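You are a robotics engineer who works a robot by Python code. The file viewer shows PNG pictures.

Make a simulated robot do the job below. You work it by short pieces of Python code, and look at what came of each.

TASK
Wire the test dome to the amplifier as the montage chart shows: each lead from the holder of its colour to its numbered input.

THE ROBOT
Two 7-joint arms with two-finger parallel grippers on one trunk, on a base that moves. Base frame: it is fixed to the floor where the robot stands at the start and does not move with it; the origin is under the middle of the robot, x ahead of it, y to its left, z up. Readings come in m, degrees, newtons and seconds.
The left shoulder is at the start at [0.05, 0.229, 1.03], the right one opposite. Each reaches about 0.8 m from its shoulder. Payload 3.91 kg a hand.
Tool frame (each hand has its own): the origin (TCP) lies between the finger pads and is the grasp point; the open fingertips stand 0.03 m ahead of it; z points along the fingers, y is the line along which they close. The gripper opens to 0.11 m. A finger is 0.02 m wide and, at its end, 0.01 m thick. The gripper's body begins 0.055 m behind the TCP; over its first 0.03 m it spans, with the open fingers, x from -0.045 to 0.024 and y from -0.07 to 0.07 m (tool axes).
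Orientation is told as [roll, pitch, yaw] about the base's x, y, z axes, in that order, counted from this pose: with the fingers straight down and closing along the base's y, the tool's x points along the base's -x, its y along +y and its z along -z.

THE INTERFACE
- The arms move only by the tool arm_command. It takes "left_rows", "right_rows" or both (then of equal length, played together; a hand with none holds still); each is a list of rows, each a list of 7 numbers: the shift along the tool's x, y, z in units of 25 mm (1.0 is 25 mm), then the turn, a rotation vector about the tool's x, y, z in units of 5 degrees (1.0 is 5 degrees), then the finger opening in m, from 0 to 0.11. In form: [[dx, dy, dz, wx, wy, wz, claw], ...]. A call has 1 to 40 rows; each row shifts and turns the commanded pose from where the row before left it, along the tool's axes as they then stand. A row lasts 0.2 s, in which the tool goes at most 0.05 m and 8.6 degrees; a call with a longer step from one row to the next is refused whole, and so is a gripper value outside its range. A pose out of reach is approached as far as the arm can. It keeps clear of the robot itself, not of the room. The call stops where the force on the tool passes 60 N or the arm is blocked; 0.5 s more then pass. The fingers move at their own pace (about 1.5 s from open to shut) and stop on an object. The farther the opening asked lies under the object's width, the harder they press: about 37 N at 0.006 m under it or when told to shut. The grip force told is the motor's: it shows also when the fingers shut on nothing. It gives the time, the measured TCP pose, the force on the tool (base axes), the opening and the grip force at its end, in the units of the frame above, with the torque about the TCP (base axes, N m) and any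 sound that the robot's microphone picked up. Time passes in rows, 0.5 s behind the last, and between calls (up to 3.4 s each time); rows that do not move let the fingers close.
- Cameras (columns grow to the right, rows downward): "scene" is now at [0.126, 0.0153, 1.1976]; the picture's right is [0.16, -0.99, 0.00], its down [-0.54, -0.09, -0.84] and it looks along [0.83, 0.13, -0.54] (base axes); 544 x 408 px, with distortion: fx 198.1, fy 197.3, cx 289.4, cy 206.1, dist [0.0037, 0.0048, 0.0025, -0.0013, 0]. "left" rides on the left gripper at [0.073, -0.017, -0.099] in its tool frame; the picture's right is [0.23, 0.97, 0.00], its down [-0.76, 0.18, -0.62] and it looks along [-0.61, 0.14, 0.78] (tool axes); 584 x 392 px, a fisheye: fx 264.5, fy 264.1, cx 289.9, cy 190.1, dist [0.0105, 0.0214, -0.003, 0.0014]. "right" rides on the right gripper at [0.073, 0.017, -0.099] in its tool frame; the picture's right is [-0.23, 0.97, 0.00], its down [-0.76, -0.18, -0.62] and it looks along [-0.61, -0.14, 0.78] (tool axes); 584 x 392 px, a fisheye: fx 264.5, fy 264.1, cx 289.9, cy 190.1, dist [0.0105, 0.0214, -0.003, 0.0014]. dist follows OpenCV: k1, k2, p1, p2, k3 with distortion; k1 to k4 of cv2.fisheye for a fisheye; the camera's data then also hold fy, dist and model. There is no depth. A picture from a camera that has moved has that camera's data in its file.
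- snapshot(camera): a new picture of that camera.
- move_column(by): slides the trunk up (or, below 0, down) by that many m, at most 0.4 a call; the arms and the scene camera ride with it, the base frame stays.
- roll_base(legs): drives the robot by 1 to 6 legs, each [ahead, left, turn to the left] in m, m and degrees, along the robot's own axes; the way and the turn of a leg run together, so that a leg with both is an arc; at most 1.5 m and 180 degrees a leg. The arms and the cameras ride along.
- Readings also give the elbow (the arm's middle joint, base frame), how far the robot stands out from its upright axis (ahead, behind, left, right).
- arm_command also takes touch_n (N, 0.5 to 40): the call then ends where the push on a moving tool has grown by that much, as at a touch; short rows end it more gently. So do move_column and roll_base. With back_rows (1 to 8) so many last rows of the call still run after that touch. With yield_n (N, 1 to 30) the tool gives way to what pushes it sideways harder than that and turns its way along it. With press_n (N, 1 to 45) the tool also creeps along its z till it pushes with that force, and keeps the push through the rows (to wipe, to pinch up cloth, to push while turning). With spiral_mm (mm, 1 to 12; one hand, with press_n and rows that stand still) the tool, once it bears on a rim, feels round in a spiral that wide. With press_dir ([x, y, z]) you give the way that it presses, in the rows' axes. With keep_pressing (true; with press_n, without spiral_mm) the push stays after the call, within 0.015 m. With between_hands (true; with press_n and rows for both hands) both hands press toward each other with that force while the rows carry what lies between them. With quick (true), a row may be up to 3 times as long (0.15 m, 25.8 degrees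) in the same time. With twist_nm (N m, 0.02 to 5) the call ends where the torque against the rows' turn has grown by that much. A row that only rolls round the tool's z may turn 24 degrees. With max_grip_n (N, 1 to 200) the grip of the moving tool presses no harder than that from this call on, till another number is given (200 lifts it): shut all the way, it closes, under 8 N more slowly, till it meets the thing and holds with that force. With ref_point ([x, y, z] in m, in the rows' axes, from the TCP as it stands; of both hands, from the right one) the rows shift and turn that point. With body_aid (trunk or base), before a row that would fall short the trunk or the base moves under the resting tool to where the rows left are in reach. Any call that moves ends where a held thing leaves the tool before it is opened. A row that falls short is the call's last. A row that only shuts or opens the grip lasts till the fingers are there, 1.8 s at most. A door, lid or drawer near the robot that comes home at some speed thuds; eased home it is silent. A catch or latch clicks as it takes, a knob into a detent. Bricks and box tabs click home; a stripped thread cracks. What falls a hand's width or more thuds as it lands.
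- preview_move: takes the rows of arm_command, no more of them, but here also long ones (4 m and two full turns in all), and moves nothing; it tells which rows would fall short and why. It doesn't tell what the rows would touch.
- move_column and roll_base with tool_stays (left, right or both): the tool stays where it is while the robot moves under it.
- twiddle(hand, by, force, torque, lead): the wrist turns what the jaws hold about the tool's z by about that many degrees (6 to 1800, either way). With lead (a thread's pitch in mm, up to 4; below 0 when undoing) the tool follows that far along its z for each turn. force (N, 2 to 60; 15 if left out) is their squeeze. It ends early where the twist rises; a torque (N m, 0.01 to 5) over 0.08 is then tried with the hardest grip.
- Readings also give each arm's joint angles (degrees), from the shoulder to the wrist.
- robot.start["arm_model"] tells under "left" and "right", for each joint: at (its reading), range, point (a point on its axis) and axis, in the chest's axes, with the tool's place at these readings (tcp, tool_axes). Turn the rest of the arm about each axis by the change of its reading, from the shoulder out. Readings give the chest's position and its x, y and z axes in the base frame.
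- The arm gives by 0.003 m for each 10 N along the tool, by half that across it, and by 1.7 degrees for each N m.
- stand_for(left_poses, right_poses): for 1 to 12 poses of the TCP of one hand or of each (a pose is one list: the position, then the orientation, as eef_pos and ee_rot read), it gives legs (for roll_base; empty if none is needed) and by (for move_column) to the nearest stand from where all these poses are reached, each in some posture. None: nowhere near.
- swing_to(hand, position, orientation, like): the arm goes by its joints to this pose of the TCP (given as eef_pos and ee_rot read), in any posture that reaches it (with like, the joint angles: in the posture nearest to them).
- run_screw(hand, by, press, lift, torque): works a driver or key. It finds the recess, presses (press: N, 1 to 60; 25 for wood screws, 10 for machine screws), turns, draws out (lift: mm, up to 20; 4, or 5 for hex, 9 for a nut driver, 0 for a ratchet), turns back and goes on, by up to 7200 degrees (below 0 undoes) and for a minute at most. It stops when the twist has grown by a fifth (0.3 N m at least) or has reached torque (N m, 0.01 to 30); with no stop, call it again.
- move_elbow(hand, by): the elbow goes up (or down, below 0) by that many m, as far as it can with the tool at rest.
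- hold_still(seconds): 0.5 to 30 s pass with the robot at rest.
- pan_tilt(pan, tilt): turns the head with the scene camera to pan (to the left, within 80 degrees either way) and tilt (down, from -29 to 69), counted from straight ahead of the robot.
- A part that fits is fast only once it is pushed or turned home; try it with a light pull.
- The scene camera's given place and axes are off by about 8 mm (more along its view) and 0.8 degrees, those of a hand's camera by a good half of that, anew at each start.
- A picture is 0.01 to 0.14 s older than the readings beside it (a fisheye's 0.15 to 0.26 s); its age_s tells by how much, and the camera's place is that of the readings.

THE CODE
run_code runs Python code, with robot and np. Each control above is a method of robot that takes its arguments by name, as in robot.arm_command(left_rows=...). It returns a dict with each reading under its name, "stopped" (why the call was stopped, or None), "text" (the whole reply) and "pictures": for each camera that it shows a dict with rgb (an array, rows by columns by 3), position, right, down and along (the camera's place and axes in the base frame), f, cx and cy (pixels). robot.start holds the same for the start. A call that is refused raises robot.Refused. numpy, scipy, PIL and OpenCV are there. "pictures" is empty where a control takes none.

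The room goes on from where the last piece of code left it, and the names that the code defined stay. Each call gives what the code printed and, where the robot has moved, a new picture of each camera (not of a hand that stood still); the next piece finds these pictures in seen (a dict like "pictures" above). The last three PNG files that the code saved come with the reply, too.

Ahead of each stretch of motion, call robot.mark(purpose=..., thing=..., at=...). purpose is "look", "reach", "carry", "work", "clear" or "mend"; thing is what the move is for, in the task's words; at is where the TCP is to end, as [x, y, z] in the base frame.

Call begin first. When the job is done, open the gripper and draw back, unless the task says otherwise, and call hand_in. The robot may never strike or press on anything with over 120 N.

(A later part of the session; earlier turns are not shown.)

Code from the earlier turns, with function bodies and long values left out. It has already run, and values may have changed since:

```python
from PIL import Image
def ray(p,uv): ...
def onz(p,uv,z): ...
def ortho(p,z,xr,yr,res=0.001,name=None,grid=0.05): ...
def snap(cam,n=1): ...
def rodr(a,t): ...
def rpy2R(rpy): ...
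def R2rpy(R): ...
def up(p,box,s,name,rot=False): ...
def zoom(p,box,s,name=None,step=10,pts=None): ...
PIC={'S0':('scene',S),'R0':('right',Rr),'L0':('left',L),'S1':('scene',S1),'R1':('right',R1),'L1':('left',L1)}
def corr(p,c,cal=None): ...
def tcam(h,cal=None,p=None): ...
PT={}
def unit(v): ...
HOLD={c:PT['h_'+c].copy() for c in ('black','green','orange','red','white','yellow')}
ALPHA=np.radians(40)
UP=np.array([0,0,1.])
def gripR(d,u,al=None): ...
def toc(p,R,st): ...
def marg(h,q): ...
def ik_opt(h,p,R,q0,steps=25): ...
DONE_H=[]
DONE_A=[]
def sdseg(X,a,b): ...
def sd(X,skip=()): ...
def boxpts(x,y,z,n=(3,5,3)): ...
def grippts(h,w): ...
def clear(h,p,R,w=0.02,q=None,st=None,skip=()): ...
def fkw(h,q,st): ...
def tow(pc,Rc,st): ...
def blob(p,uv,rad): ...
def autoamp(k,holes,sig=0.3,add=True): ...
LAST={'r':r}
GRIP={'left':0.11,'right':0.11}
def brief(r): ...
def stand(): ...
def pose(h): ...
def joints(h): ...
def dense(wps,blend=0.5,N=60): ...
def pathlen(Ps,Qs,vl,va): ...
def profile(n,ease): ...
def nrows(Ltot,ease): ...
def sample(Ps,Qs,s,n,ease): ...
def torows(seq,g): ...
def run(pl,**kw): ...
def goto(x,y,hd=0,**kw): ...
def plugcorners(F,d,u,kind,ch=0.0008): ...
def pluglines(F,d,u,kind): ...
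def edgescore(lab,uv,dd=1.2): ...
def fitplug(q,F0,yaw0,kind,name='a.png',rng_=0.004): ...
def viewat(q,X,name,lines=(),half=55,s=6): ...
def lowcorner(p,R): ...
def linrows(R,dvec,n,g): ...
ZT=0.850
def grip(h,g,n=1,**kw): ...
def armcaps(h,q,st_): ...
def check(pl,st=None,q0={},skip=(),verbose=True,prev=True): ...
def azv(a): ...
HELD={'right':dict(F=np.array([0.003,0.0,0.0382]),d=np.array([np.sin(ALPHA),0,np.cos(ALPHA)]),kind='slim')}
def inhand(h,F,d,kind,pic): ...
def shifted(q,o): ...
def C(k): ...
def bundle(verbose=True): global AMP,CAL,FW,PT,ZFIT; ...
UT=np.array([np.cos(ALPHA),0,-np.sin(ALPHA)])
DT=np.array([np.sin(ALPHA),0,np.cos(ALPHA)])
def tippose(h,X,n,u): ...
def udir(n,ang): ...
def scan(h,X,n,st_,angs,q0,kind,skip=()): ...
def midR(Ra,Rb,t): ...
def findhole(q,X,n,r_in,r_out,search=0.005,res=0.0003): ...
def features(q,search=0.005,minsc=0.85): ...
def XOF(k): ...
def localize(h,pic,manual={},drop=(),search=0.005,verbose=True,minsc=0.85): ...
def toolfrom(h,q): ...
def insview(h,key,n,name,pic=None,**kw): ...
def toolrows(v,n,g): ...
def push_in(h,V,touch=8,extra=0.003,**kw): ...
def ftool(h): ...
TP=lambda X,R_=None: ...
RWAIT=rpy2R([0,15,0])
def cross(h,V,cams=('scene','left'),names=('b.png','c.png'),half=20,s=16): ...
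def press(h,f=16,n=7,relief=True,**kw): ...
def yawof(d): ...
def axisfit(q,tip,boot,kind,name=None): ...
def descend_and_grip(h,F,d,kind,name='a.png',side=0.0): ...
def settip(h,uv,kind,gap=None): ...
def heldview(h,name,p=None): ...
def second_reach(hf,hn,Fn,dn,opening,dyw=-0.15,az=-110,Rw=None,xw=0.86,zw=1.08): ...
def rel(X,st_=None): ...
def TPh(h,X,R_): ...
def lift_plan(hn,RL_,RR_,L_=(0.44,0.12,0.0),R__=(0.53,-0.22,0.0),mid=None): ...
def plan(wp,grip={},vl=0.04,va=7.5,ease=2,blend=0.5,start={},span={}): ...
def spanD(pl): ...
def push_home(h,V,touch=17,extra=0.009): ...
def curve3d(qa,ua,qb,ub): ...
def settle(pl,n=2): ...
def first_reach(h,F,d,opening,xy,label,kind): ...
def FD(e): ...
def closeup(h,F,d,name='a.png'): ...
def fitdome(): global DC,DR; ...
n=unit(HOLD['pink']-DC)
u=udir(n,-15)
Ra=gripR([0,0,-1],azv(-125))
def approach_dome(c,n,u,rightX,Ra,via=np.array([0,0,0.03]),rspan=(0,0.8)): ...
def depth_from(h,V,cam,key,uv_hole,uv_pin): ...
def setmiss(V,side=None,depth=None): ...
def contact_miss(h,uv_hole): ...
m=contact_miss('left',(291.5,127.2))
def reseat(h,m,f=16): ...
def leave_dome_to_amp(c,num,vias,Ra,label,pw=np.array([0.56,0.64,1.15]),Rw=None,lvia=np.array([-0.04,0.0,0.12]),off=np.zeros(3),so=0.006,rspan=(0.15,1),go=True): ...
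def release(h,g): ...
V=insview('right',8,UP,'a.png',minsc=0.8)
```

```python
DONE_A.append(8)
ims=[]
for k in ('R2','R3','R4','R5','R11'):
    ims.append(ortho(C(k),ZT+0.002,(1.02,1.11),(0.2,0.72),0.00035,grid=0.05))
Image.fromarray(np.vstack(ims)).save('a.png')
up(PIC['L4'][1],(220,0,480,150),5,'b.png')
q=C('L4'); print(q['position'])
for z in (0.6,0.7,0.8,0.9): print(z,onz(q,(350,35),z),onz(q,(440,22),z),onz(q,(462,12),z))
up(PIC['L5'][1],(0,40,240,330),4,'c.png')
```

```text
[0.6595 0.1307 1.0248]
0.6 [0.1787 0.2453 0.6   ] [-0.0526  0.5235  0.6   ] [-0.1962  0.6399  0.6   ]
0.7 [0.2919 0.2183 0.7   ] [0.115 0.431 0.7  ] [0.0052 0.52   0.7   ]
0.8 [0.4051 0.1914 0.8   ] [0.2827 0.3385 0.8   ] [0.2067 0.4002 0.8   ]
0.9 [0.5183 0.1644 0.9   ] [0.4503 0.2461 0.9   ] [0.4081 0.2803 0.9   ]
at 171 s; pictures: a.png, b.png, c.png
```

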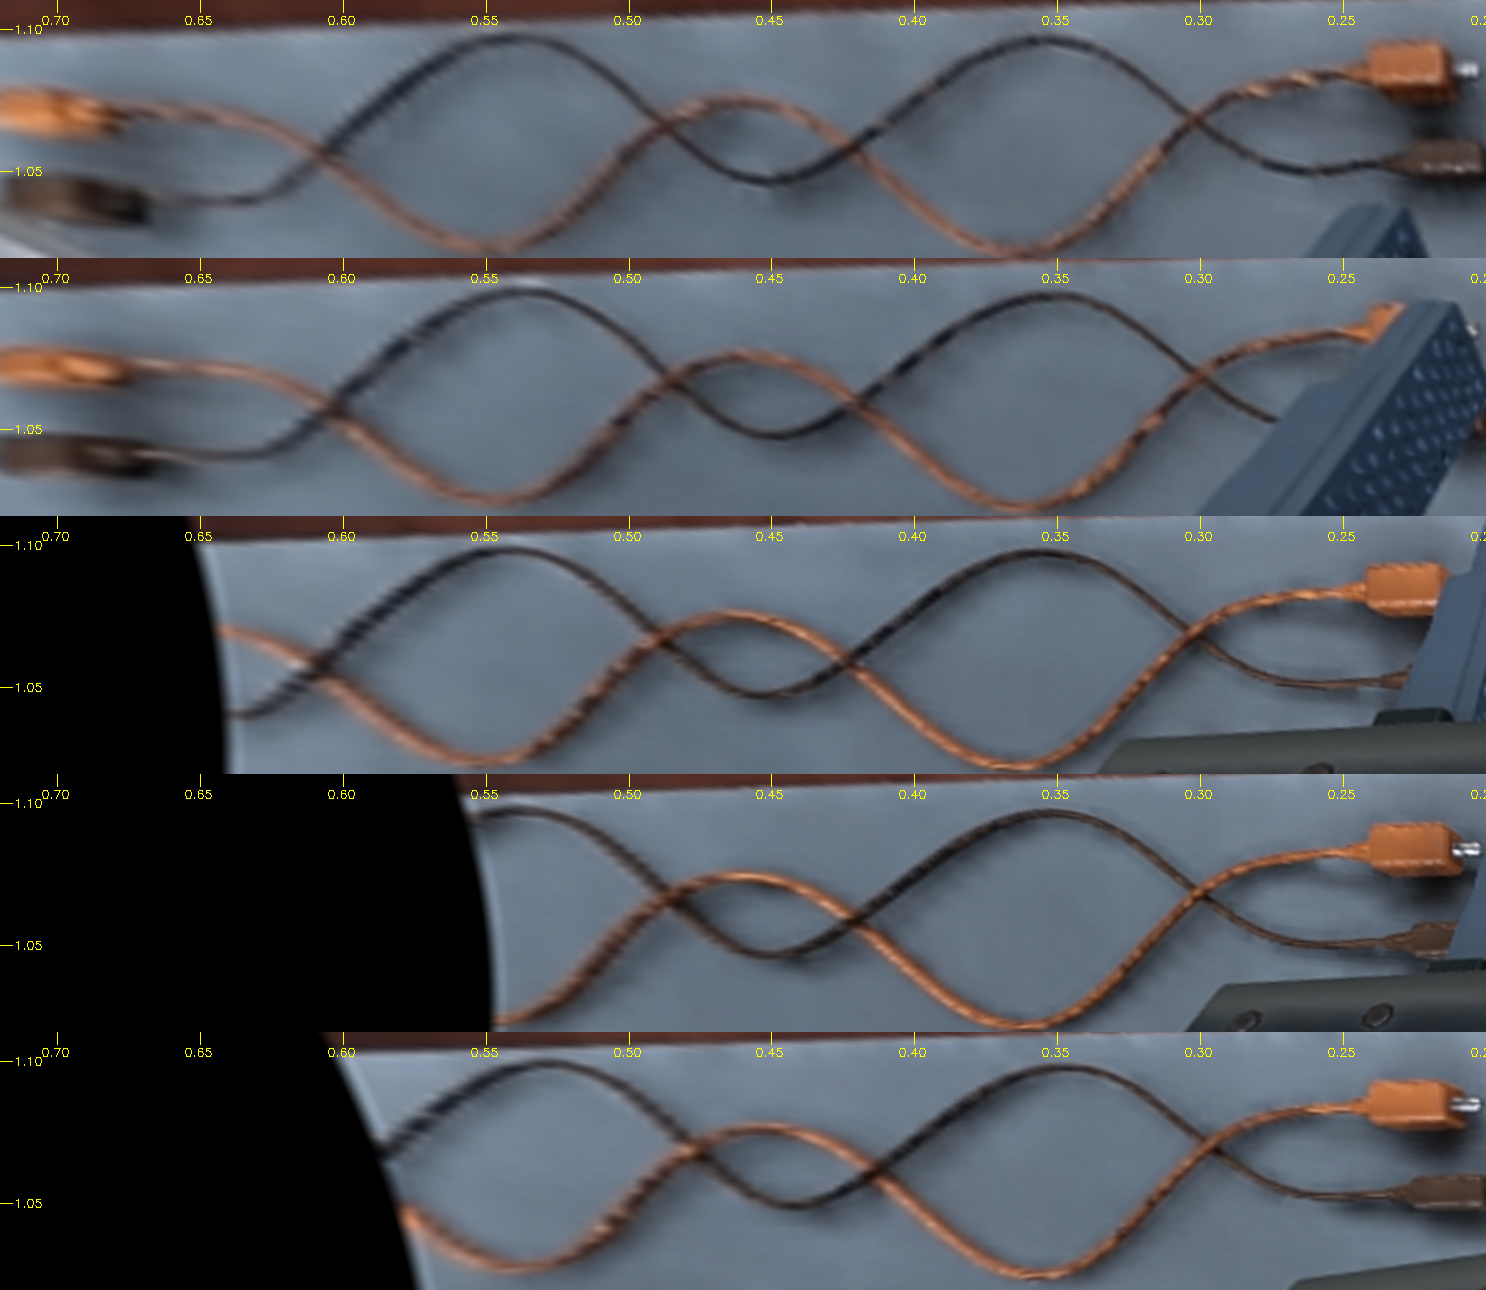

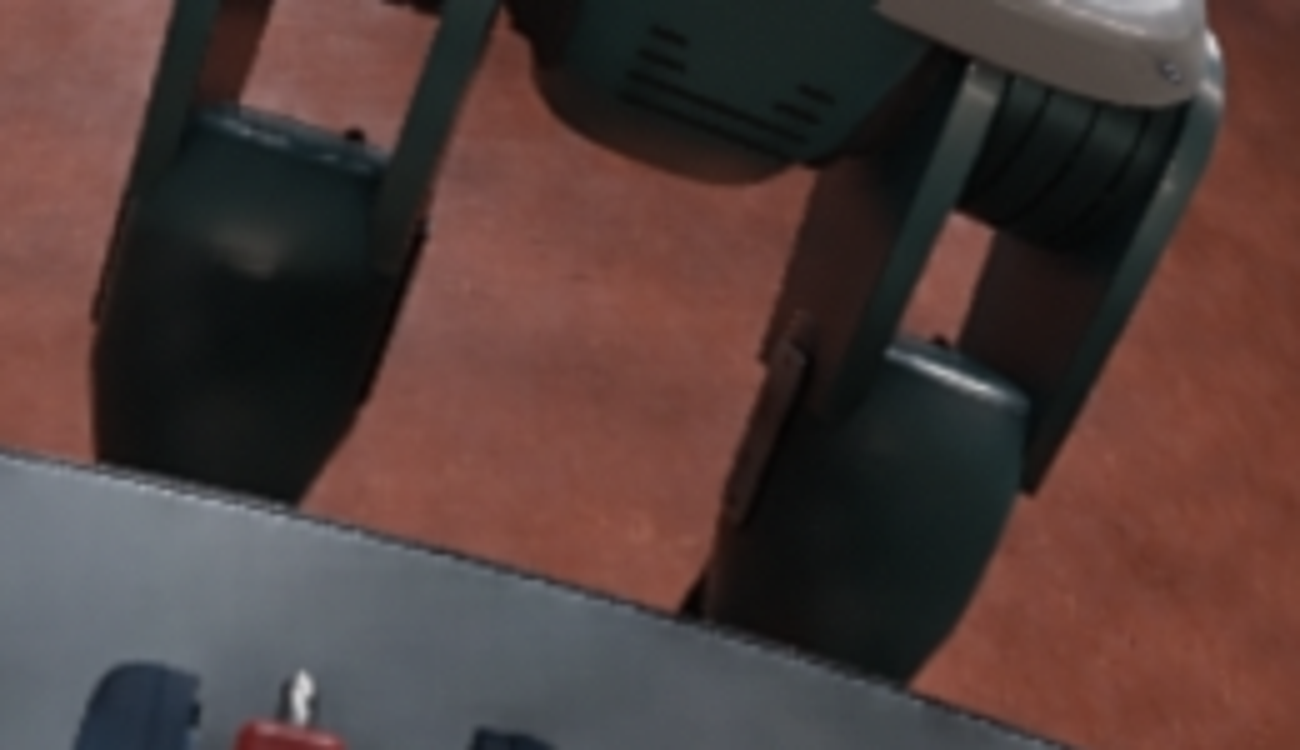

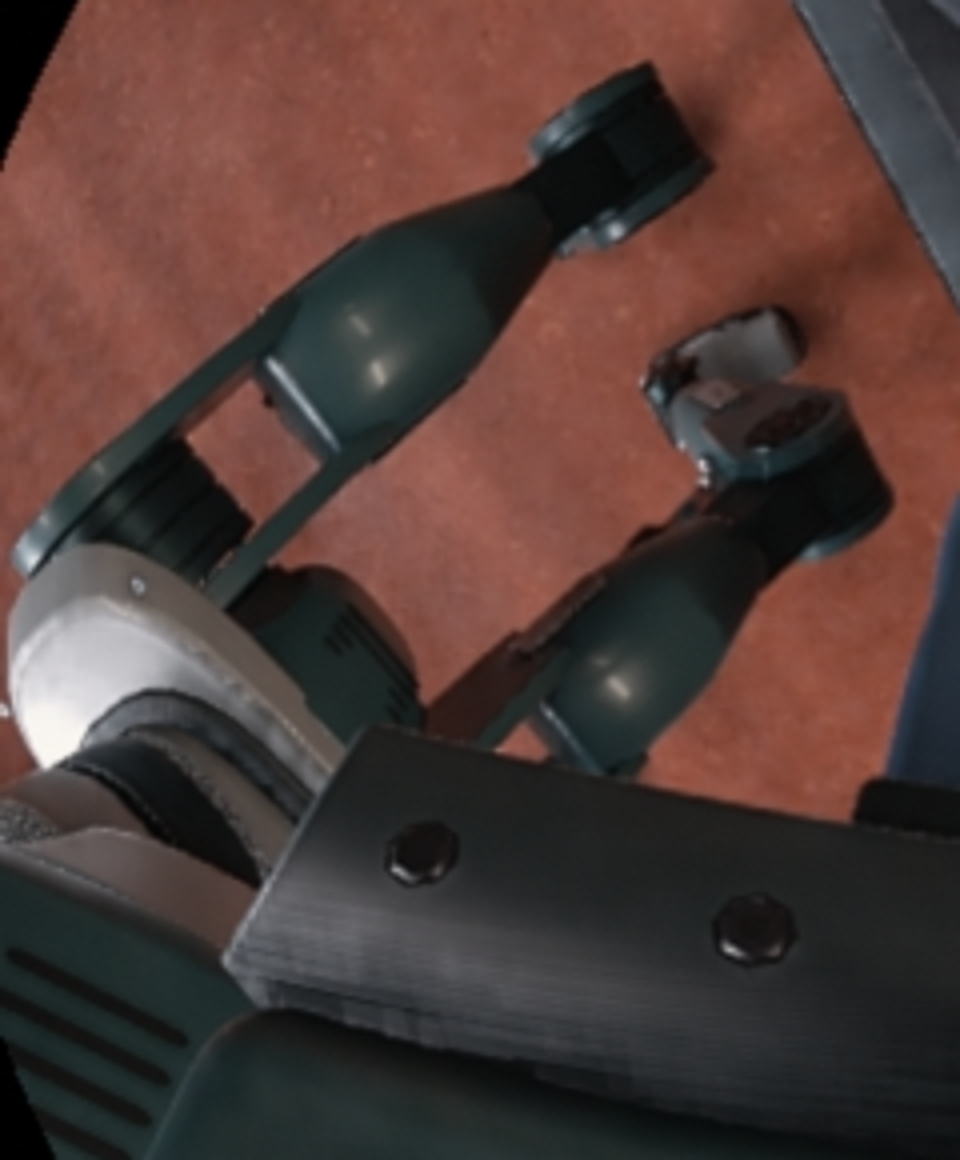

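```python
def goto(x,y,hd=0,**kw):
    b=LAST['r']['robot x, y, heading']; st_=stand(); th=np.radians(hd-st_[2]); a=np.radians(st_[2])+th/2; d=np.array([x-b[0],y-b[1]])/np.sinc(th/2/np.pi)
    return brief(robot.roll_base(legs=[[float(np.cos(a)*d[0]+np.sin(a)*d[1]),float(-np.sin(a)*d[0]+np.cos(a)*d[1]),float(np.degrees(th))]],**kw))
def toppose(Cc,d,gap=0.0015,al=95):
    R=gripR(d,UP,np.radians(al)); tipc=np.array([Cc[0],Cc[1],ZT+gap+0.01*abs(np.cos(np.radians(al)))])
    return tipc-R[:,2]*0.03,R
STA=[0.358,0.19,35,1.12]
pt,Rt=toppose([1.083,0.224],[0,-1,0])
q,ep,er=ik_opt('right',*toc(pt,Rt,STA),[85,10,-80,40,90,-80,-50.]); print(q.round(0),ep,clear('right',pt,Rt,0.024,q,STA))
q,ep,er=ik_opt('right',*toc(pt+[0,0,0.04],Rt,STA),q); print(q.round(0),ep,clear('right',pt+[0,0,0.04],Rt,0.024,q,STA))
pmid=np.array([1.04,0.10,0.99]); pc,Rc=tow(*toc(pmid,Rt,STA),stand()); print(pc,R2rpy(Rc))
p,R=pose('right')
pl=plan({'right':[(p-R[:,2]*0.065,R),(np.array([0.66,0.22,1.03]),midR(R,Rc,0.5)),(pc,Rc)]},grip={'right':0.024},vl=0.035)
e=check(pl)
st_=stand()
for t in np.linspace(0,1,6):
    s_=[st_[i]+(STA[i]-st_[i])*t for i in range(4)]
    print(np.round(s_,2),[(h,fkw(h,q_,s_)[0].round(2),min(v for v in clear(h,*fkw(h,q_,s_),0.025,q_,s_).values())) for h,q_ in (('right',e['right']),('left',joints('left')))])
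```

```text
[ 82.  39. -82.  44.  87. -84. -51.] 0 {'fing': (0.001, 'table'), 'body': (0.085, 'chart'), 'cam': (0.114, 'table'), 'arm': (0.052, 'chart')}
[ 87.  39. -86.  45.  91. -87. -50.] 0 {'fing': (0.042, 'table'), 'body': (0.065, 'chart'), 'cam': (0.127, 'chart'), 'arm': (0.047, 'chart')}
[0.6967 0.0004 0.9898] [ 0.     -5.     54.6562]
right rows 15 marg 19 err 0.000 q [100.  64. -94.  72.  96. -93. -47.] {'fing': (0.004, 'a8', 0), 'body': (0.066, 'amp', 0), 'cam': (0.073, 'amp', 0), 'arm': (0.106, 'amp', 0)}
arm-arm 0.238 at 1
preview: every row is in reach
[ 0.19  0.47 -0.34  1.12] [('right', array([0.7 , 0.  , 0.99]), (0.109, 'table')), ('left', array([0.56, 0.64, 1.15]), (0.16, 'hwhite'))]
[0.23 0.41 6.72 1.12] [('right', array([0.78, 0.01, 0.99]), (0.109, 'table')), ('left', array([0.57, 0.63, 1.15]), (0.156, 'hwhite'))]
[ 0.26  0.36 13.79  1.12] [('right', array([0.86, 0.03, 0.99]), (0.109, 'table')), ('left', array([0.57, 0.62, 1.15]), (0.153, 'hred'))]
[ 0.29  0.3  20.86  1.12] [('right', array([0.93, 0.05, 0.99]), (0.109, 'table')), ('left', array([0.57, 0.6 , 1.15]), (0.147, 'hred'))]
[ 0.32  0.25 27.93  1.12] [('right', array([0.99, 0.07, 0.99]), (0.109, 'table')), ('left', array([0.56, 0.57, 1.15]), (0.143, 'hred'))]
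[ 0.36  0.19 35.    1.12] [('right', array([1.04, 0.1 , 0.99]), (0.098, 'chart')), ('left', array([0.56, 0.54, 1.15]), (0.142, 'hred'))]
at 171 s; pictures: scene
```

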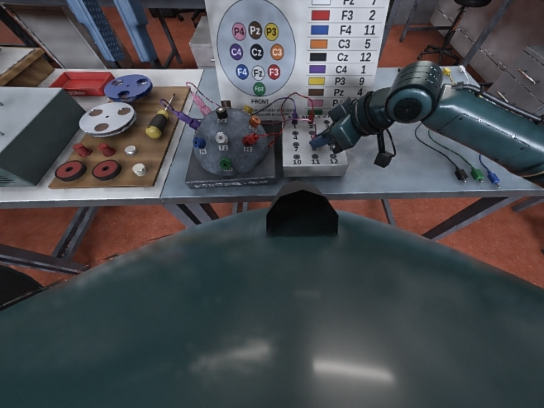

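```python
robot.mark(purpose="clear",thing="pink lead's plug",at=pc.round(3).tolist())
r=release('right',0.024)
p,R=pose('right')
pl=plan({'right':[(p-R[:,2]*0.065,R),(np.array([0.66,0.22,1.03]),midR(R,Rc,0.5)),(pc,Rc)]},vl=0.035)
r=run(pl)
robot.mark(purpose="reach",thing="orange lead behind the chart",at=pt.round(3).tolist())
r=goto(*STA[:3])
```

```text
t=171.4 stopped=None base=[0.1934, 0.4688, -0.1] chest=[0.1926, 0.4683, 1.1199]
 left pos=[0.5584, 0.6425, 1.1498] rot=[0.0, 15.0, 0.0] F=[0.1, -0.4, -0.8] M=[-0.01, -0.03, 0.02] w=0.0255 g=0.0 q=[126, 41, -97, 99, 133, -109, 64]
 right pos=[0.6512, 0.3929, 0.9238] rot=[-0.2, -40.0, 55.0] F=[0.6, -0.7, 3.1] M=[0.03, 0.02, -0.01] w=0.0236 g=0.1 q=[60, 45, -64, 118, 64, -64, 13]
  >right joints allow a turn about the tool's z of: [200.0, -190.0]
t=174.8 stopped=None base=[0.1933, 0.4688, -0.1] chest=[0.1928, 0.4675, 1.1215]
 left pos=[0.5586, 0.6426, 1.1496] rot=[0.0, 15.0, 0.0] F=[-1.7, -0.7, 0.3] M=[0.02, -0.02, -0.01] w=0.0255 g=0.1 q=[126, 42, -97, 100, 133, -109, 64]
 right pos=[0.7006, 0.0005, 0.9852] rot=[0.4, -5.3, 55.2] F=[-0.6, -0.9, 0.4] M=[0.0, -0.02, 0.03] w=0.0239 g=0.0 q=[77, 61, -59, 71, 82, -103, -48]
  >right joints allow a turn about the tool's z of: [220.0, -120.0]
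t=178.3 stopped=None base=[0.358, 0.1902, 34.5] chest=[0.3561, 0.1875, 1.1217]
 left pos=[0.5574, 0.5396, 1.1511] rot=[0.0, 15.1, 34.9] F=[-0.4, 0.6, -0.1] M=[-0.02, 0.0, 0.0] w=0.0255 g=0.0 q=[126, 42, -97, 100, 133, -109, 64]
 right pos=[1.0407, 0.0947, 0.9863] rot=[0.3, -5.3, 89.9] F=[-1.0, -0.6, -0.3] M=[-0.02, 0.0, -0.03] w=0.0239 g=0.1 q=[77, 61, -59, 71, 82, -103, -48]
at 178 s; pictures: scene, right, left
```

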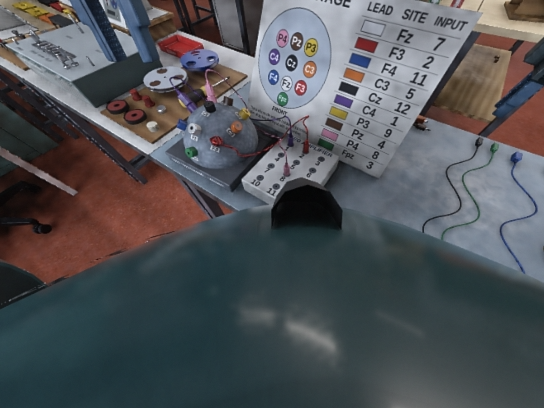

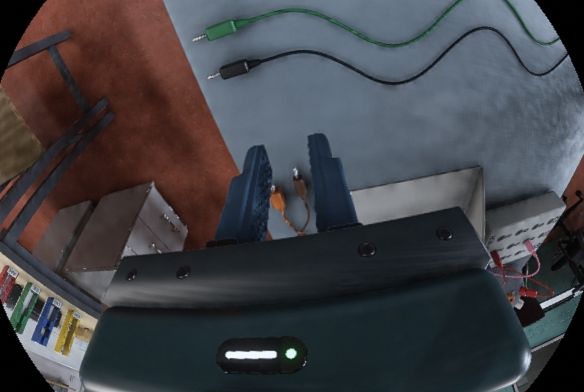

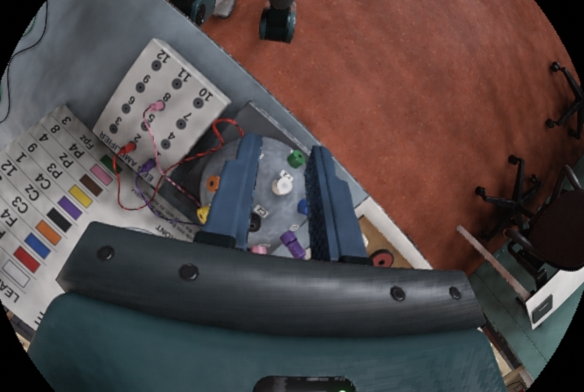

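```python
pt,Rt=toppose([1.0835,0.223],azv(-88))
pl=plan({'right':[(pt+np.array([-0.003,-0.04,0.05]),Rt),(pt+np.array([0,-0.002,0.025]),Rt)]},vl=0.025)
check(pl); r=run(settle(pl,1))
pic=closeup('right',np.array([1.0835,0.211,0.857]),azv(-88))
```

```text
right rows 9 marg 15 err 0.000 q [ 85.  37. -84.  42.  90. -86. -54.] {'fing': (0.026, 'table', 8), 'body': (0.06, 'chart', 4), 'cam': (0.138, 'chart', 8), 'arm': (0.048, 'chart', 8)}
arm-arm 0.348 at 0
preview: every row is in reach
t=180.7 stopped=None base=[0.3581, 0.19, 34.5] chest=[0.3564, 0.1871, 1.1217]
 left pos=[0.5577, 0.5392, 1.1511] rot=[0.0, 15.1, 34.9] F=[-0.5, 0.3, 0.7] M=[-0.02, -0.02, 0.01] w=0.0255 g=0.1 q=[126, 42, -97, 100, 133, -109, 64]
 right pos=[1.0842, 0.2186, 0.9056] rot=[0.0, -5.0, 91.8] F=[-1.0, 0.0, -0.3] M=[0.0, 0.02, 0.0] w=0.0239 g=0.0 q=[78, 36, -63, 41, 73, -92, -55]
  >right joints allow a turn about the tool's z of: [230.0, -110.0]
at 181 s; pictures: scene, right, a.png
```

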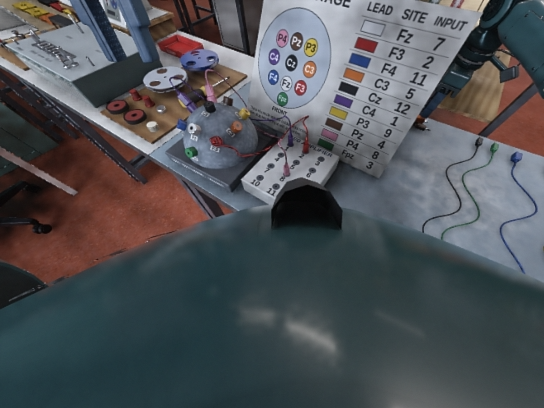

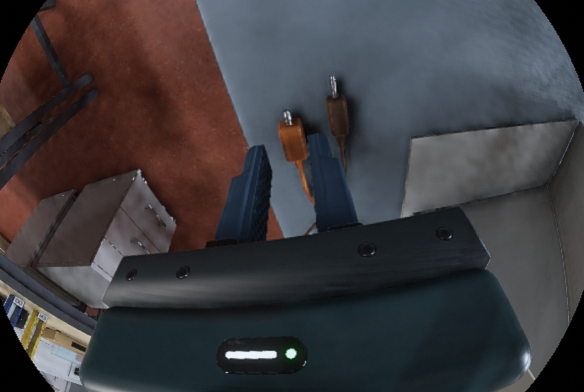

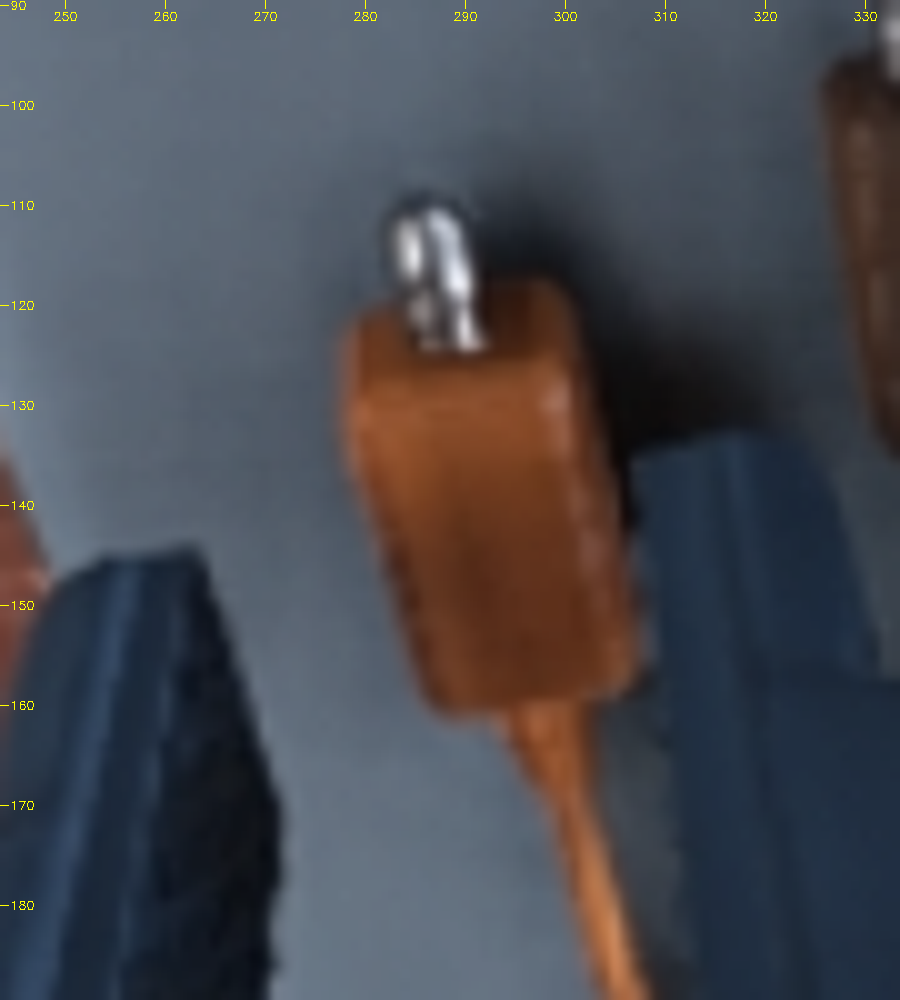

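```python
Fo,do=axisfit(corr(pic,'right'),(286,109.3),(299.8,168),'thick')
print('brown',axisfit(corr(pic,'right'),(332.5,76),(343,147),'slim'))
pt,Rt=toppose(Fo-do*0.012,do,gap=0.003)
r=run(plan({'right':[(pt,Rt)]},vl=0.008,ease=1),touch_n=3)
r=grip('right',0.0,1)
```

```text
plug front [1.0809 0.2113 0.857 ] yaw -89.5 len 0.0454
plug front [1.0508 0.2    0.8555] yaw -88.0 len 0.0500
brown (array([1.0508, 0.2   , 0.8555]), array([ 0.0352, -0.9994,  0.    ]))
t=182.0 stopped=None base=[0.3581, 0.19, 34.5] chest=[0.3565, 0.1871, 1.1217]
 left pos=[0.5577, 0.5393, 1.1511] rot=[0.0, 15.1, 34.9] F=[-0.2, -0.3, 1.2] M=[0.0, -0.01, -0.01] w=0.0255 g=0.0 q=[126, 42, -97, 100, 133, -109, 64]
 right pos=[1.0836, 0.2212, 0.8869] rot=[0.1, -5.0, 90.7] F=[0.1, 0.5, 0.1] M=[-0.03, -0.01, -0.01] w=0.0239 g=0.0 q=[76, 35, -63, 41, 72, -90, -53]
  >right joints allow a turn about the tool's z of: [230.0, -120.0]
t=182.6 stopped=None base=[0.3581, 0.19, 34.5] chest=[0.3564, 0.1871, 1.1217]
 left pos=[0.5577, 0.5393, 1.1511] rot=[0.0, 15.1, 34.9] F=[-0.5, 0.2, 0.1] M=[0.02, 0.0, -0.02] w=0.0255 g=0.0 q=[126, 42, -97, 100, 133, -109, 64]
 right pos=[1.0835, 0.2214, 0.8871] rot=[0.1, -5.0, 90.7] F=[-0.5, 0.5, 0.2] M=[0.0, -0.02, -0.01] w=0.014 g=37.3 q=[76, 35, -63, 41, 72, -90, -53]
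  >right joints allow a turn about the tool's z of: [230.0, -120.0]
at 183 s; pictures: scene, right
```

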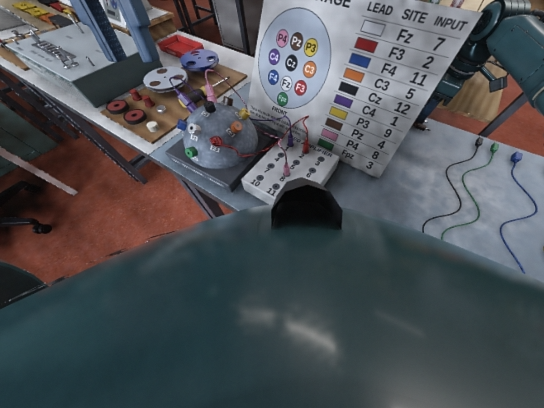

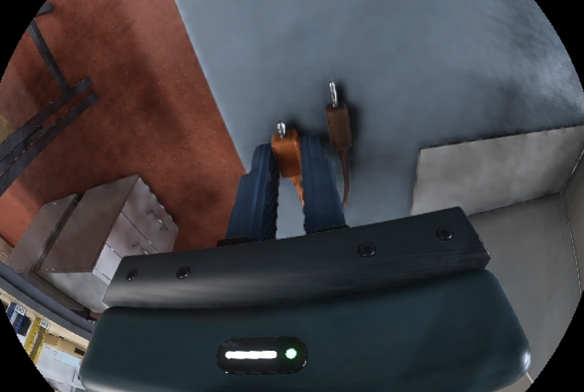

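```python
ZTOP=(pose('right')[0][2]+r['right_eef_pos'][2])/2; print(ZTOP)
def lh(h,a=0.25,L=0.53):
    s=np.sqrt(h*h+2*h*a); 
    if s<L: return a*np.arcsinh(s/a)+L-s
    return 0.96*np.sqrt(max(L*L-h*h,0))
def tract(path,t0):
    t=np.array(t0,float); out=[]; dd=np.array([0,1.])
    for X in path:
        v=t-X[:2]; l=lh(max(X[2]-0.88,0))
        if np.linalg.norm(v)>l: dd=unit(v); t=X[:2]+dd*l
        out.append(np.r_[t,yawof(dd)])
    return np.array(out)
def arcpath(s0,s1,N=30):
    th=np.radians(s1[2]-s0[2]); a=np.radians(s0[2])+th/2; d=(np.array(s1[:2])-s0[:2])/np.sinc(th/2/np.pi); v=rodr([0,0,1],-a)[:2,:2]@d; out=[]
    for t in np.linspace(0,1,N):
        out.append(list(np.array(s0[:2])+rodr([0,0,1],np.radians(s0[2])+th*t/2)[:2,:2]@v*t*np.sinc(th*t/2/np.pi))+[s0[2]+np.degrees(th)*t,s0[3]])
    return out
st_=stand(); p,R=pose('right'); STP=[0.30,0.22,0,1.12]
for crel in ([0.58,-0.45,0.0],[0.56,-0.48,0.02],[0.60,-0.47,-0.02]):
    p1=rel(crel); path=list(np.linspace(p,p1,15))+[rel(crel,s) for s in arcpath(st_,STP)]
    n1=len(path); path+=list(np.linspace(path[-1],[0.64,0.06,1.17],20))+list(np.linspace([0.64,0.06,1.17],[0.62,0.16,0.88],15))
    T=tract(path,[1.07,0.66]); i=np.argmin(abs(T[:,1]-0.235))
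    print(crel,p1.round(2),path[n1-1].round(2),'at corner',T[i].round(3),'after drive',T[n1-1].round(3),'end',T[-1].round(3))
```

```text
0.8868749950476427
[0.58, -0.45, 0.0] [1.09 0.14 1.12] [ 0.88 -0.23  1.12] at corner [ 1.036  0.229 74.589] after drive [ 1.02   0.178 71.034] end [ 1.02   0.178 71.034]
[0.56, -0.48, 0.02] [1.09 0.11 1.14] [ 0.86 -0.26  1.14] at corner [ 1.045  0.234 76.147] after drive [ 1.012  0.131 68.746] end [ 1.012  0.131 68.746]
[0.6, -0.47, -0.02] [1.12 0.14 1.1 ] [ 0.9  -0.25  1.1 ] at corner [ 1.055  0.237 76.762] after drive [ 1.036  0.171 72.111] end [ 1.028  0.169 15.646]
at 183 s; pictures: none, as the robot has not moved
```

```python
STP=[0.21,0.22,0,1.12]
for crel in ([0.60,-0.45,-0.02],[0.60,-0.47,-0.02],[0.62,-0.45,-0.04]):
    p1=rel(crel); path=list(np.linspace(p,p1,15))+[rel(crel,s) for s in arcpath(st_,STP)]
    n1=len(path); path+=list(np.linspace(path[-1],[0.55,0.10,1.16],20))+list(np.linspace([0.55,0.10,1.16],[0.61,0.17,0.88],15))
    T=tract(path,[1.07,0.66]); i=np.argmin(abs(T[:,1]-0.235))
    print(crel,p1.round(2),path[n1-1].round(2),'at corner',T[i].round(3),'after drive',T[n1-1].round(3),'end',T[-1].round(3))
crel=[0.60,-0.47,-0.02]; p1=rel(crel); R1_=rodr([0,0,1],np.radians(0))@rodr([0,1,0],np.radians(-20))@R
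pl=plan({'right':[(p+[0.003,-0.03,0.06],R),(p1,R1_)]},vl=0.025)
e=check(pl)
for s_ in arcpath(st_,STP,5):
    print(np.round(s_,2),[(h,fkw(h,q_,s_)[0].round(2),min(v for v in clear(h,*fkw(h,q_,s_),0.025,q_,s_).values())) for h,q_ in (('right',e['right']),('left',joints('left')))])
```

```text
[0.6, -0.45, -0.02] [1.11 0.16 1.1 ] [ 0.81 -0.23  1.1 ] at corner [ 1.025  0.239 70.417] after drive [ 0.996  0.171 65.079] end [0.954 0.162 8.681]
[0.6, -0.47, -0.02] [1.12 0.14 1.1 ] [ 0.81 -0.25  1.1 ] at corner [ 1.034  0.233 71.254] after drive [ 0.999  0.15  64.642] end [0.956 0.142 5.952]
[0.62, -0.45, -0.04] [1.12 0.17 1.08] [ 0.83 -0.23  1.08] at corner [ 1.031  0.242 71.027] after drive [ 1.009  0.186 66.721] end [0.952 0.171 9.971]
right rows 12 marg 26 err 0.000 q [108.  51. -91.  56.  84. -89. -53.] {'fing': (0.013, 'table', 0), 'body': (0.056, 'chart', 4), 'cam': (0.125, 'table', 0), 'arm': (0.051, 'chart', 0)}
arm-arm 0.348 at 0
preview: every row is in reach
[ 0.36  0.19 34.47  1.12] [('right', array([1.12, 0.14, 1.1 ]), (0.092, 'chart')), ('left', array([0.56, 0.54, 1.15]), (0.142, 'hred'))]
[ 0.32  0.19 25.85  1.12] [('right', array([1.06, 0.03, 1.1 ]), (0.158, 'chart')), ('left', array([0.57, 0.51, 1.15]), (0.144, 'hred'))]
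[ 0.28  0.19 17.24  1.12] [('right', array([ 0.99, -0.08,  1.1 ]), (0.215, 'table')), ('left', array([0.58, 0.47, 1.15]), (0.147, 'hred'))]
[0.24 0.2  8.62 1.12] [('right', array([ 0.91, -0.17,  1.1 ]), (0.215, 'table')), ('left', array([0.58, 0.43, 1.15]), (0.159, 'hred'))]
[0.21 0.22 0.   1.12] [('right', array([ 0.81, -0.25,  1.1 ]), (0.219, 'table')), ('left', array([0.57, 0.4 , 1.15]), (0.178, 'hred'))]
at 183 s; pictures: scene
```

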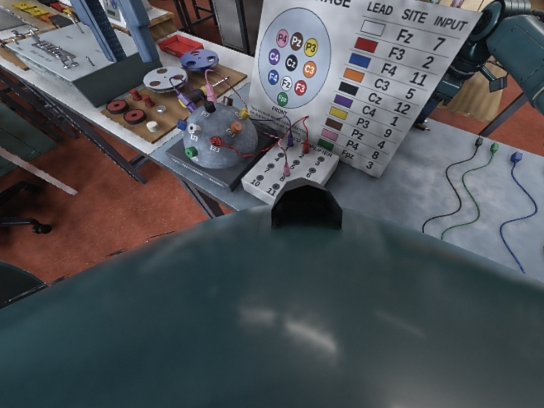

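```python
robot.mark(purpose="carry",thing="orange lead out from behind the chart",at=[0.61,0.17,0.887])
r=run(pl)
```

```text
t=185.4 stopped=None base=[0.3581, 0.19, 34.5] chest=[0.3564, 0.1872, 1.1218]
 left pos=[0.5576, 0.5393, 1.1511] rot=[0.0, 15.1, 34.9] F=[-0.8, 0.4, -0.3] M=[-0.01, 0.02, -0.01] w=0.0255 g=0.1 q=[126, 42, -97, 100, 133, -109, 64]
 right pos=[1.1157, 0.1405, 1.1005] rot=[-20.1, -4.4, 92.4] F=[-0.1, 0.6, 0.1] M=[0.01, -0.03, 0.01] w=0.014 g=37.0 q=[94, 49, -63, 57, 66, -98, -54]
  >right joints allow a turn about the tool's z of: [230.0, -120.0]
at 185 s; pictures: scene, right
```

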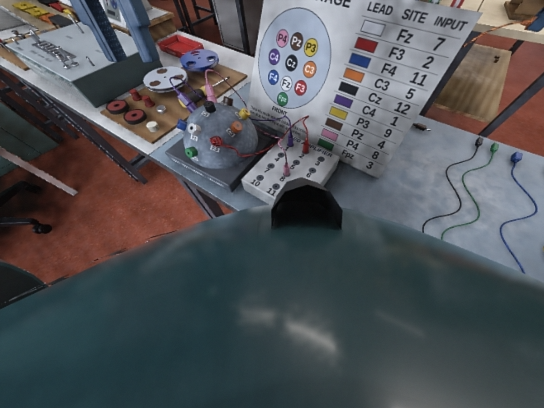

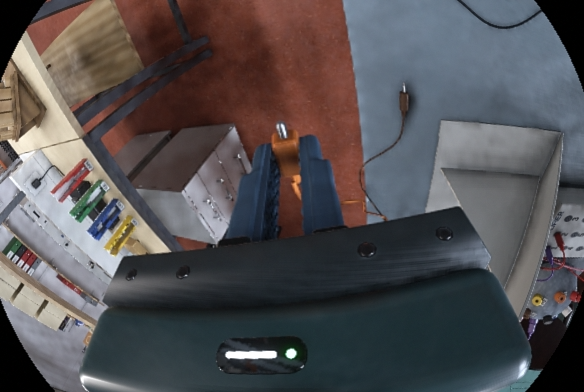

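```python
r=goto(*STP[:3])
s=snap('scene',2); ortho(corr(s,'scene'),ZT+0.005,(0.55,1.15),(-0.25,0.35),0.0007,'a.png');
```

```text
t=187.7 stopped=None base=[0.2086, 0.2185, -0.9] chest=[0.2081, 0.2181, 1.1218]
 left pos=[0.5762, 0.3891, 1.15] rot=[0.0, 15.0, -0.5] F=[-0.3, -1.0, -0.5] M=[0.0, -0.02, -0.02] w=0.0255 g=0.1 q=[126, 42, -97, 100, 133, -109, 64]
 right pos=[0.8001, -0.2598, 1.0995] rot=[-20.0, -4.4, 57.1] F=[0.0, 0.2, -0.9] M=[0.02, -0.01, 0.0] w=0.014 g=37.2 q=[94, 49, -63, 57, 66, -98, -54]
at 188 s; pictures: scene, right, left, a.png
```

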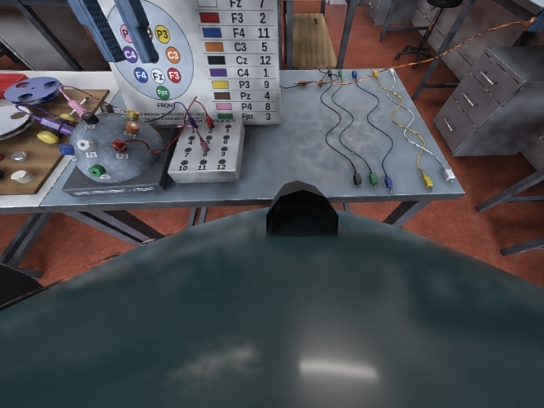

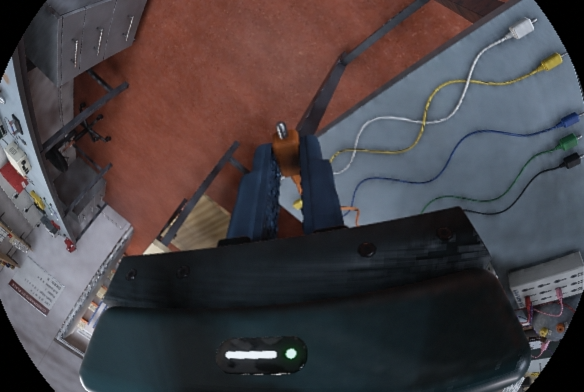

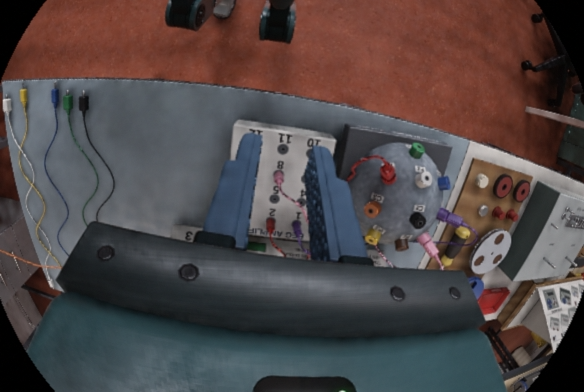

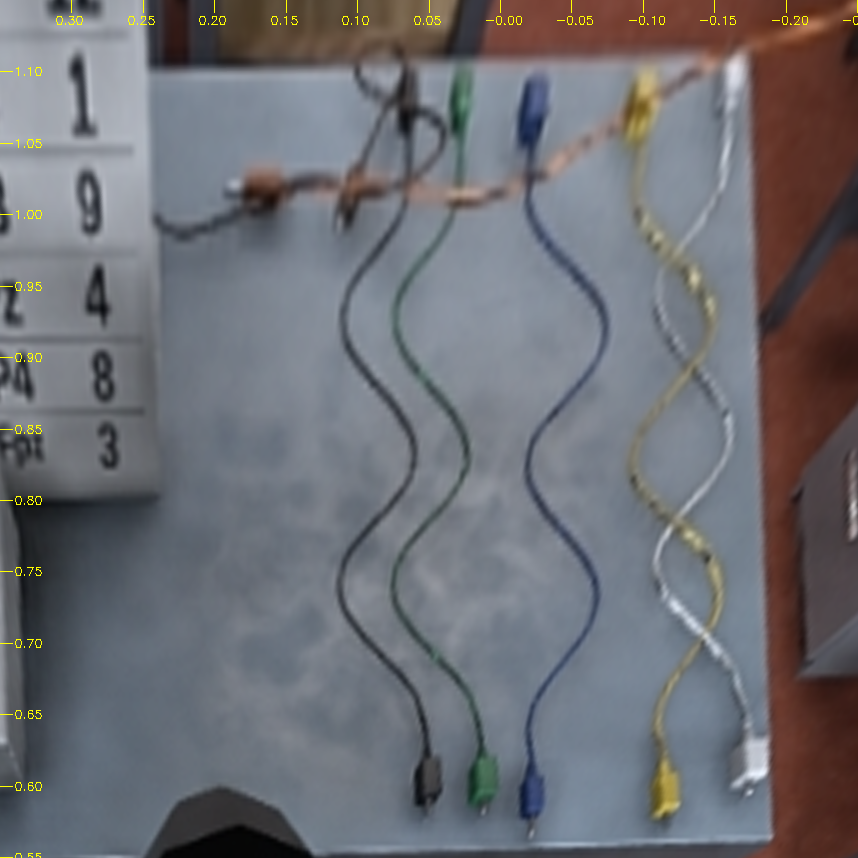

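```python
s=snap('scene',6); zoom(s,(270,55,390,115),12,'a.png');
rr=snap('right',4); zoom(rr,(270,110,480,240),6,'b.png');
```

```text
at 188 s; pictures: a.png, b.png
```

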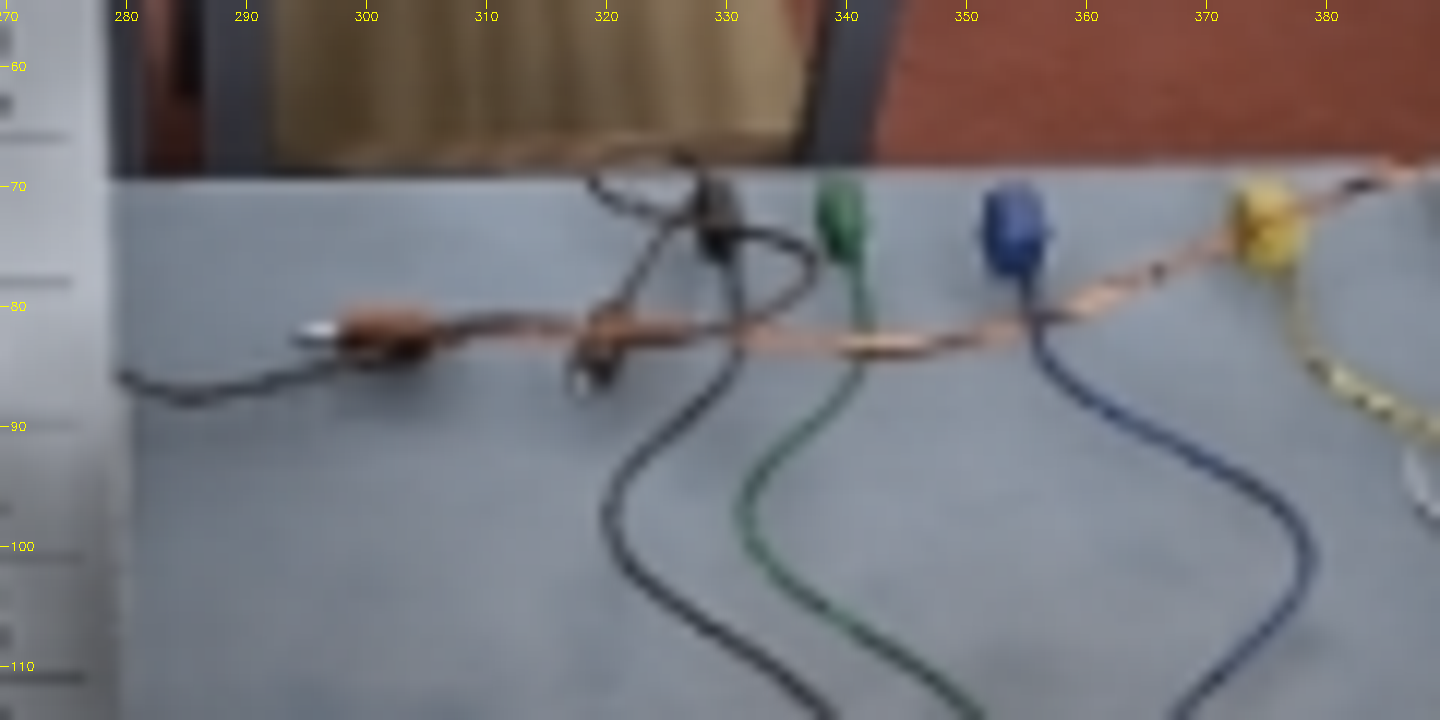

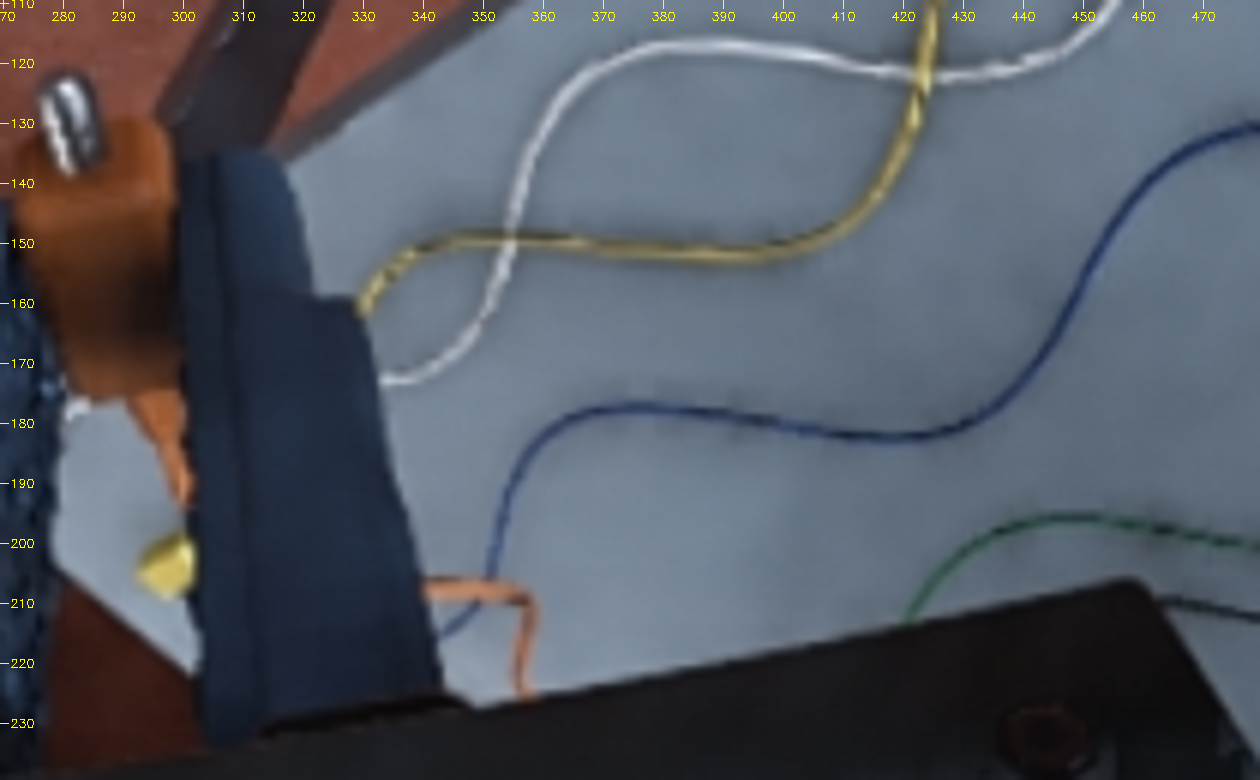

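```python
import inspect, types
from PIL import Image
ps=snap('scene',4); pr=snap('right',2); pl_=snap('left',2)
Image.fromarray(ps['rgb']).resize((1632,1224),Image.LANCZOS).save('a.png')
Image.fromarray(pr['rgb']).resize((1460,980),Image.LANCZOS).save('b.png')
Image.fromarray(pl_['rgb']).resize((1460,980),Image.LANCZOS).save('c.png')
print(HOLD); print(PT); print(HELD); print(GRIP, ALPHA)
```

```text
{'black': array([0.6647, 0.6053, 0.9826]), 'green': array([0.5715, 0.5987, 0.9228]), 'orange': array([0.6696, 0.5372, 0.9573]), 'red': array([0.6149, 0.5476, 0.9496]), 'white': array([0.6048, 0.601 , 0.9638]), 'yellow': array([0.7199, 0.5581, 0.953 ]), 'blue': array([0.6072, 0.6552, 0.9486]), 'purple': array([0.6606, 0.6743, 0.9553]), 'pink': array([0.7111, 0.6591, 0.9534]), 'brown': array([0.7212, 0.6095, 0.9655])}
{'h_black': array([0.6647, 0.6053, 0.9826]), 'h_green': array([0.5715, 0.5987, 0.9228]), 'h_orange': array([0.6696, 0.5372, 0.9573]), 'h_red': array([0.6149, 0.5476, 0.9496]), 'h_white': array([0.6048, 0.601 , 0.9638]), 'h_yellow': array([0.7199, 0.5581, 0.953 ]), 'n_black': array([0.6022, 0.0515, 0.8564]), 'n_blue': array([ 0.5926, -0.022 ,  0.8551]), 'n_green': array([0.6021, 0.013 , 0.8565]), 'n_pink': array([0.6145, 0.0829, 0.8567]), 'n_purple': array([ 0.6069, -0.0853,  0.8566]), 'n_red': array([0.6093, 0.1386, 0.8565]), 'n_white': array([ 0.6139, -0.1724,  0.8565]), 'n_yellow': array([ 0.5945, -0.1151,  0.855 ]), 'tc': array([ 0.5668, -0.1962,  0.8495]), 1: array([0.743 , 0.4536, 0.8931]), 2: array([0.7442, 0.4115, 0.8931]), 3: array([0.7455, 0.3695, 0.8931]), 4: array([0.703 , 0.4524, 0.8931]), 5: array([0.7042, 0.4104, 0.8931]), 6: array([0.7055, 0.3683, 0.8931]), 7: array([0.663 , 0.4512, 0.8931]), 8: array([0.6642, 0.4092, 0.8931]), 9: array([0.6655,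 0.3671, 0.8931]), 10: array([0.623 , 0.4501, 0.8931]), 11: array([0.6242, 0.408 , 0.8931]), 12: array([0.6255, 0.3659, 0.8931]), 'f_black': array([1.0806, 0.064 , 0.855 ]), 'f_blue': array([ 1.0706, -0.0226,  0.8565]), 'f_brown': array([1.0525, 0.211 , 0.8551]), 'f_green': array([1.0805, 0.0273, 0.855 ]), 'f_orange': array([1.083 , 0.2237, 0.8566]), 'f_pink': array([1.0928, 0.1115, 0.855 ]), 'f_purple': array([ 1.0846, -0.0623,  0.8551]), 'f_red': array([1.0873, 0.1629, 0.855 ]), 'f_white': array([ 1.0927, -0.1609,  0.8551]), 'f_yellow': array([ 1.0723, -0.0974,  0.8566]), 'tc2': array([ 1.125 , -0.1804,  0.8496]), 'm_blue': array([0.6115, 0.6521, 0.9433]), 'm_brown': array([0.7171, 0.6092, 0.9593]), 'm_pink': array([0.708 , 0.6555, 0.9486]), 'm_purple': array([0.66  , 0.6694, 0.9514]), 'h_blue': array([0.6068, 0.6548, 0.95  ]), 'h_purple': array([0.6586, 0.6731, 0.9591])}
{'right': {'F': array([ 0.0017, -0.    ,  0.0393]), 'd': array([0.6428, 0.    , 0.766 ]), 'kind': 'slim', 'T': array([ 0.0107, -0.    ,  0.0501])}, 'left': {'F': array([ 0.0043, -0.0002,  0.0399]), 'd': array([0.6428, 0.    , 0.766 ]), 'kind': 'thick', 'T': array([ 0.0107, -0.0002,  0.0476])}}
{'left': 0.026, 'right': 0.0} 0.6981317007977318
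at 188 s; pictures: a.png, b.png, c.png
```

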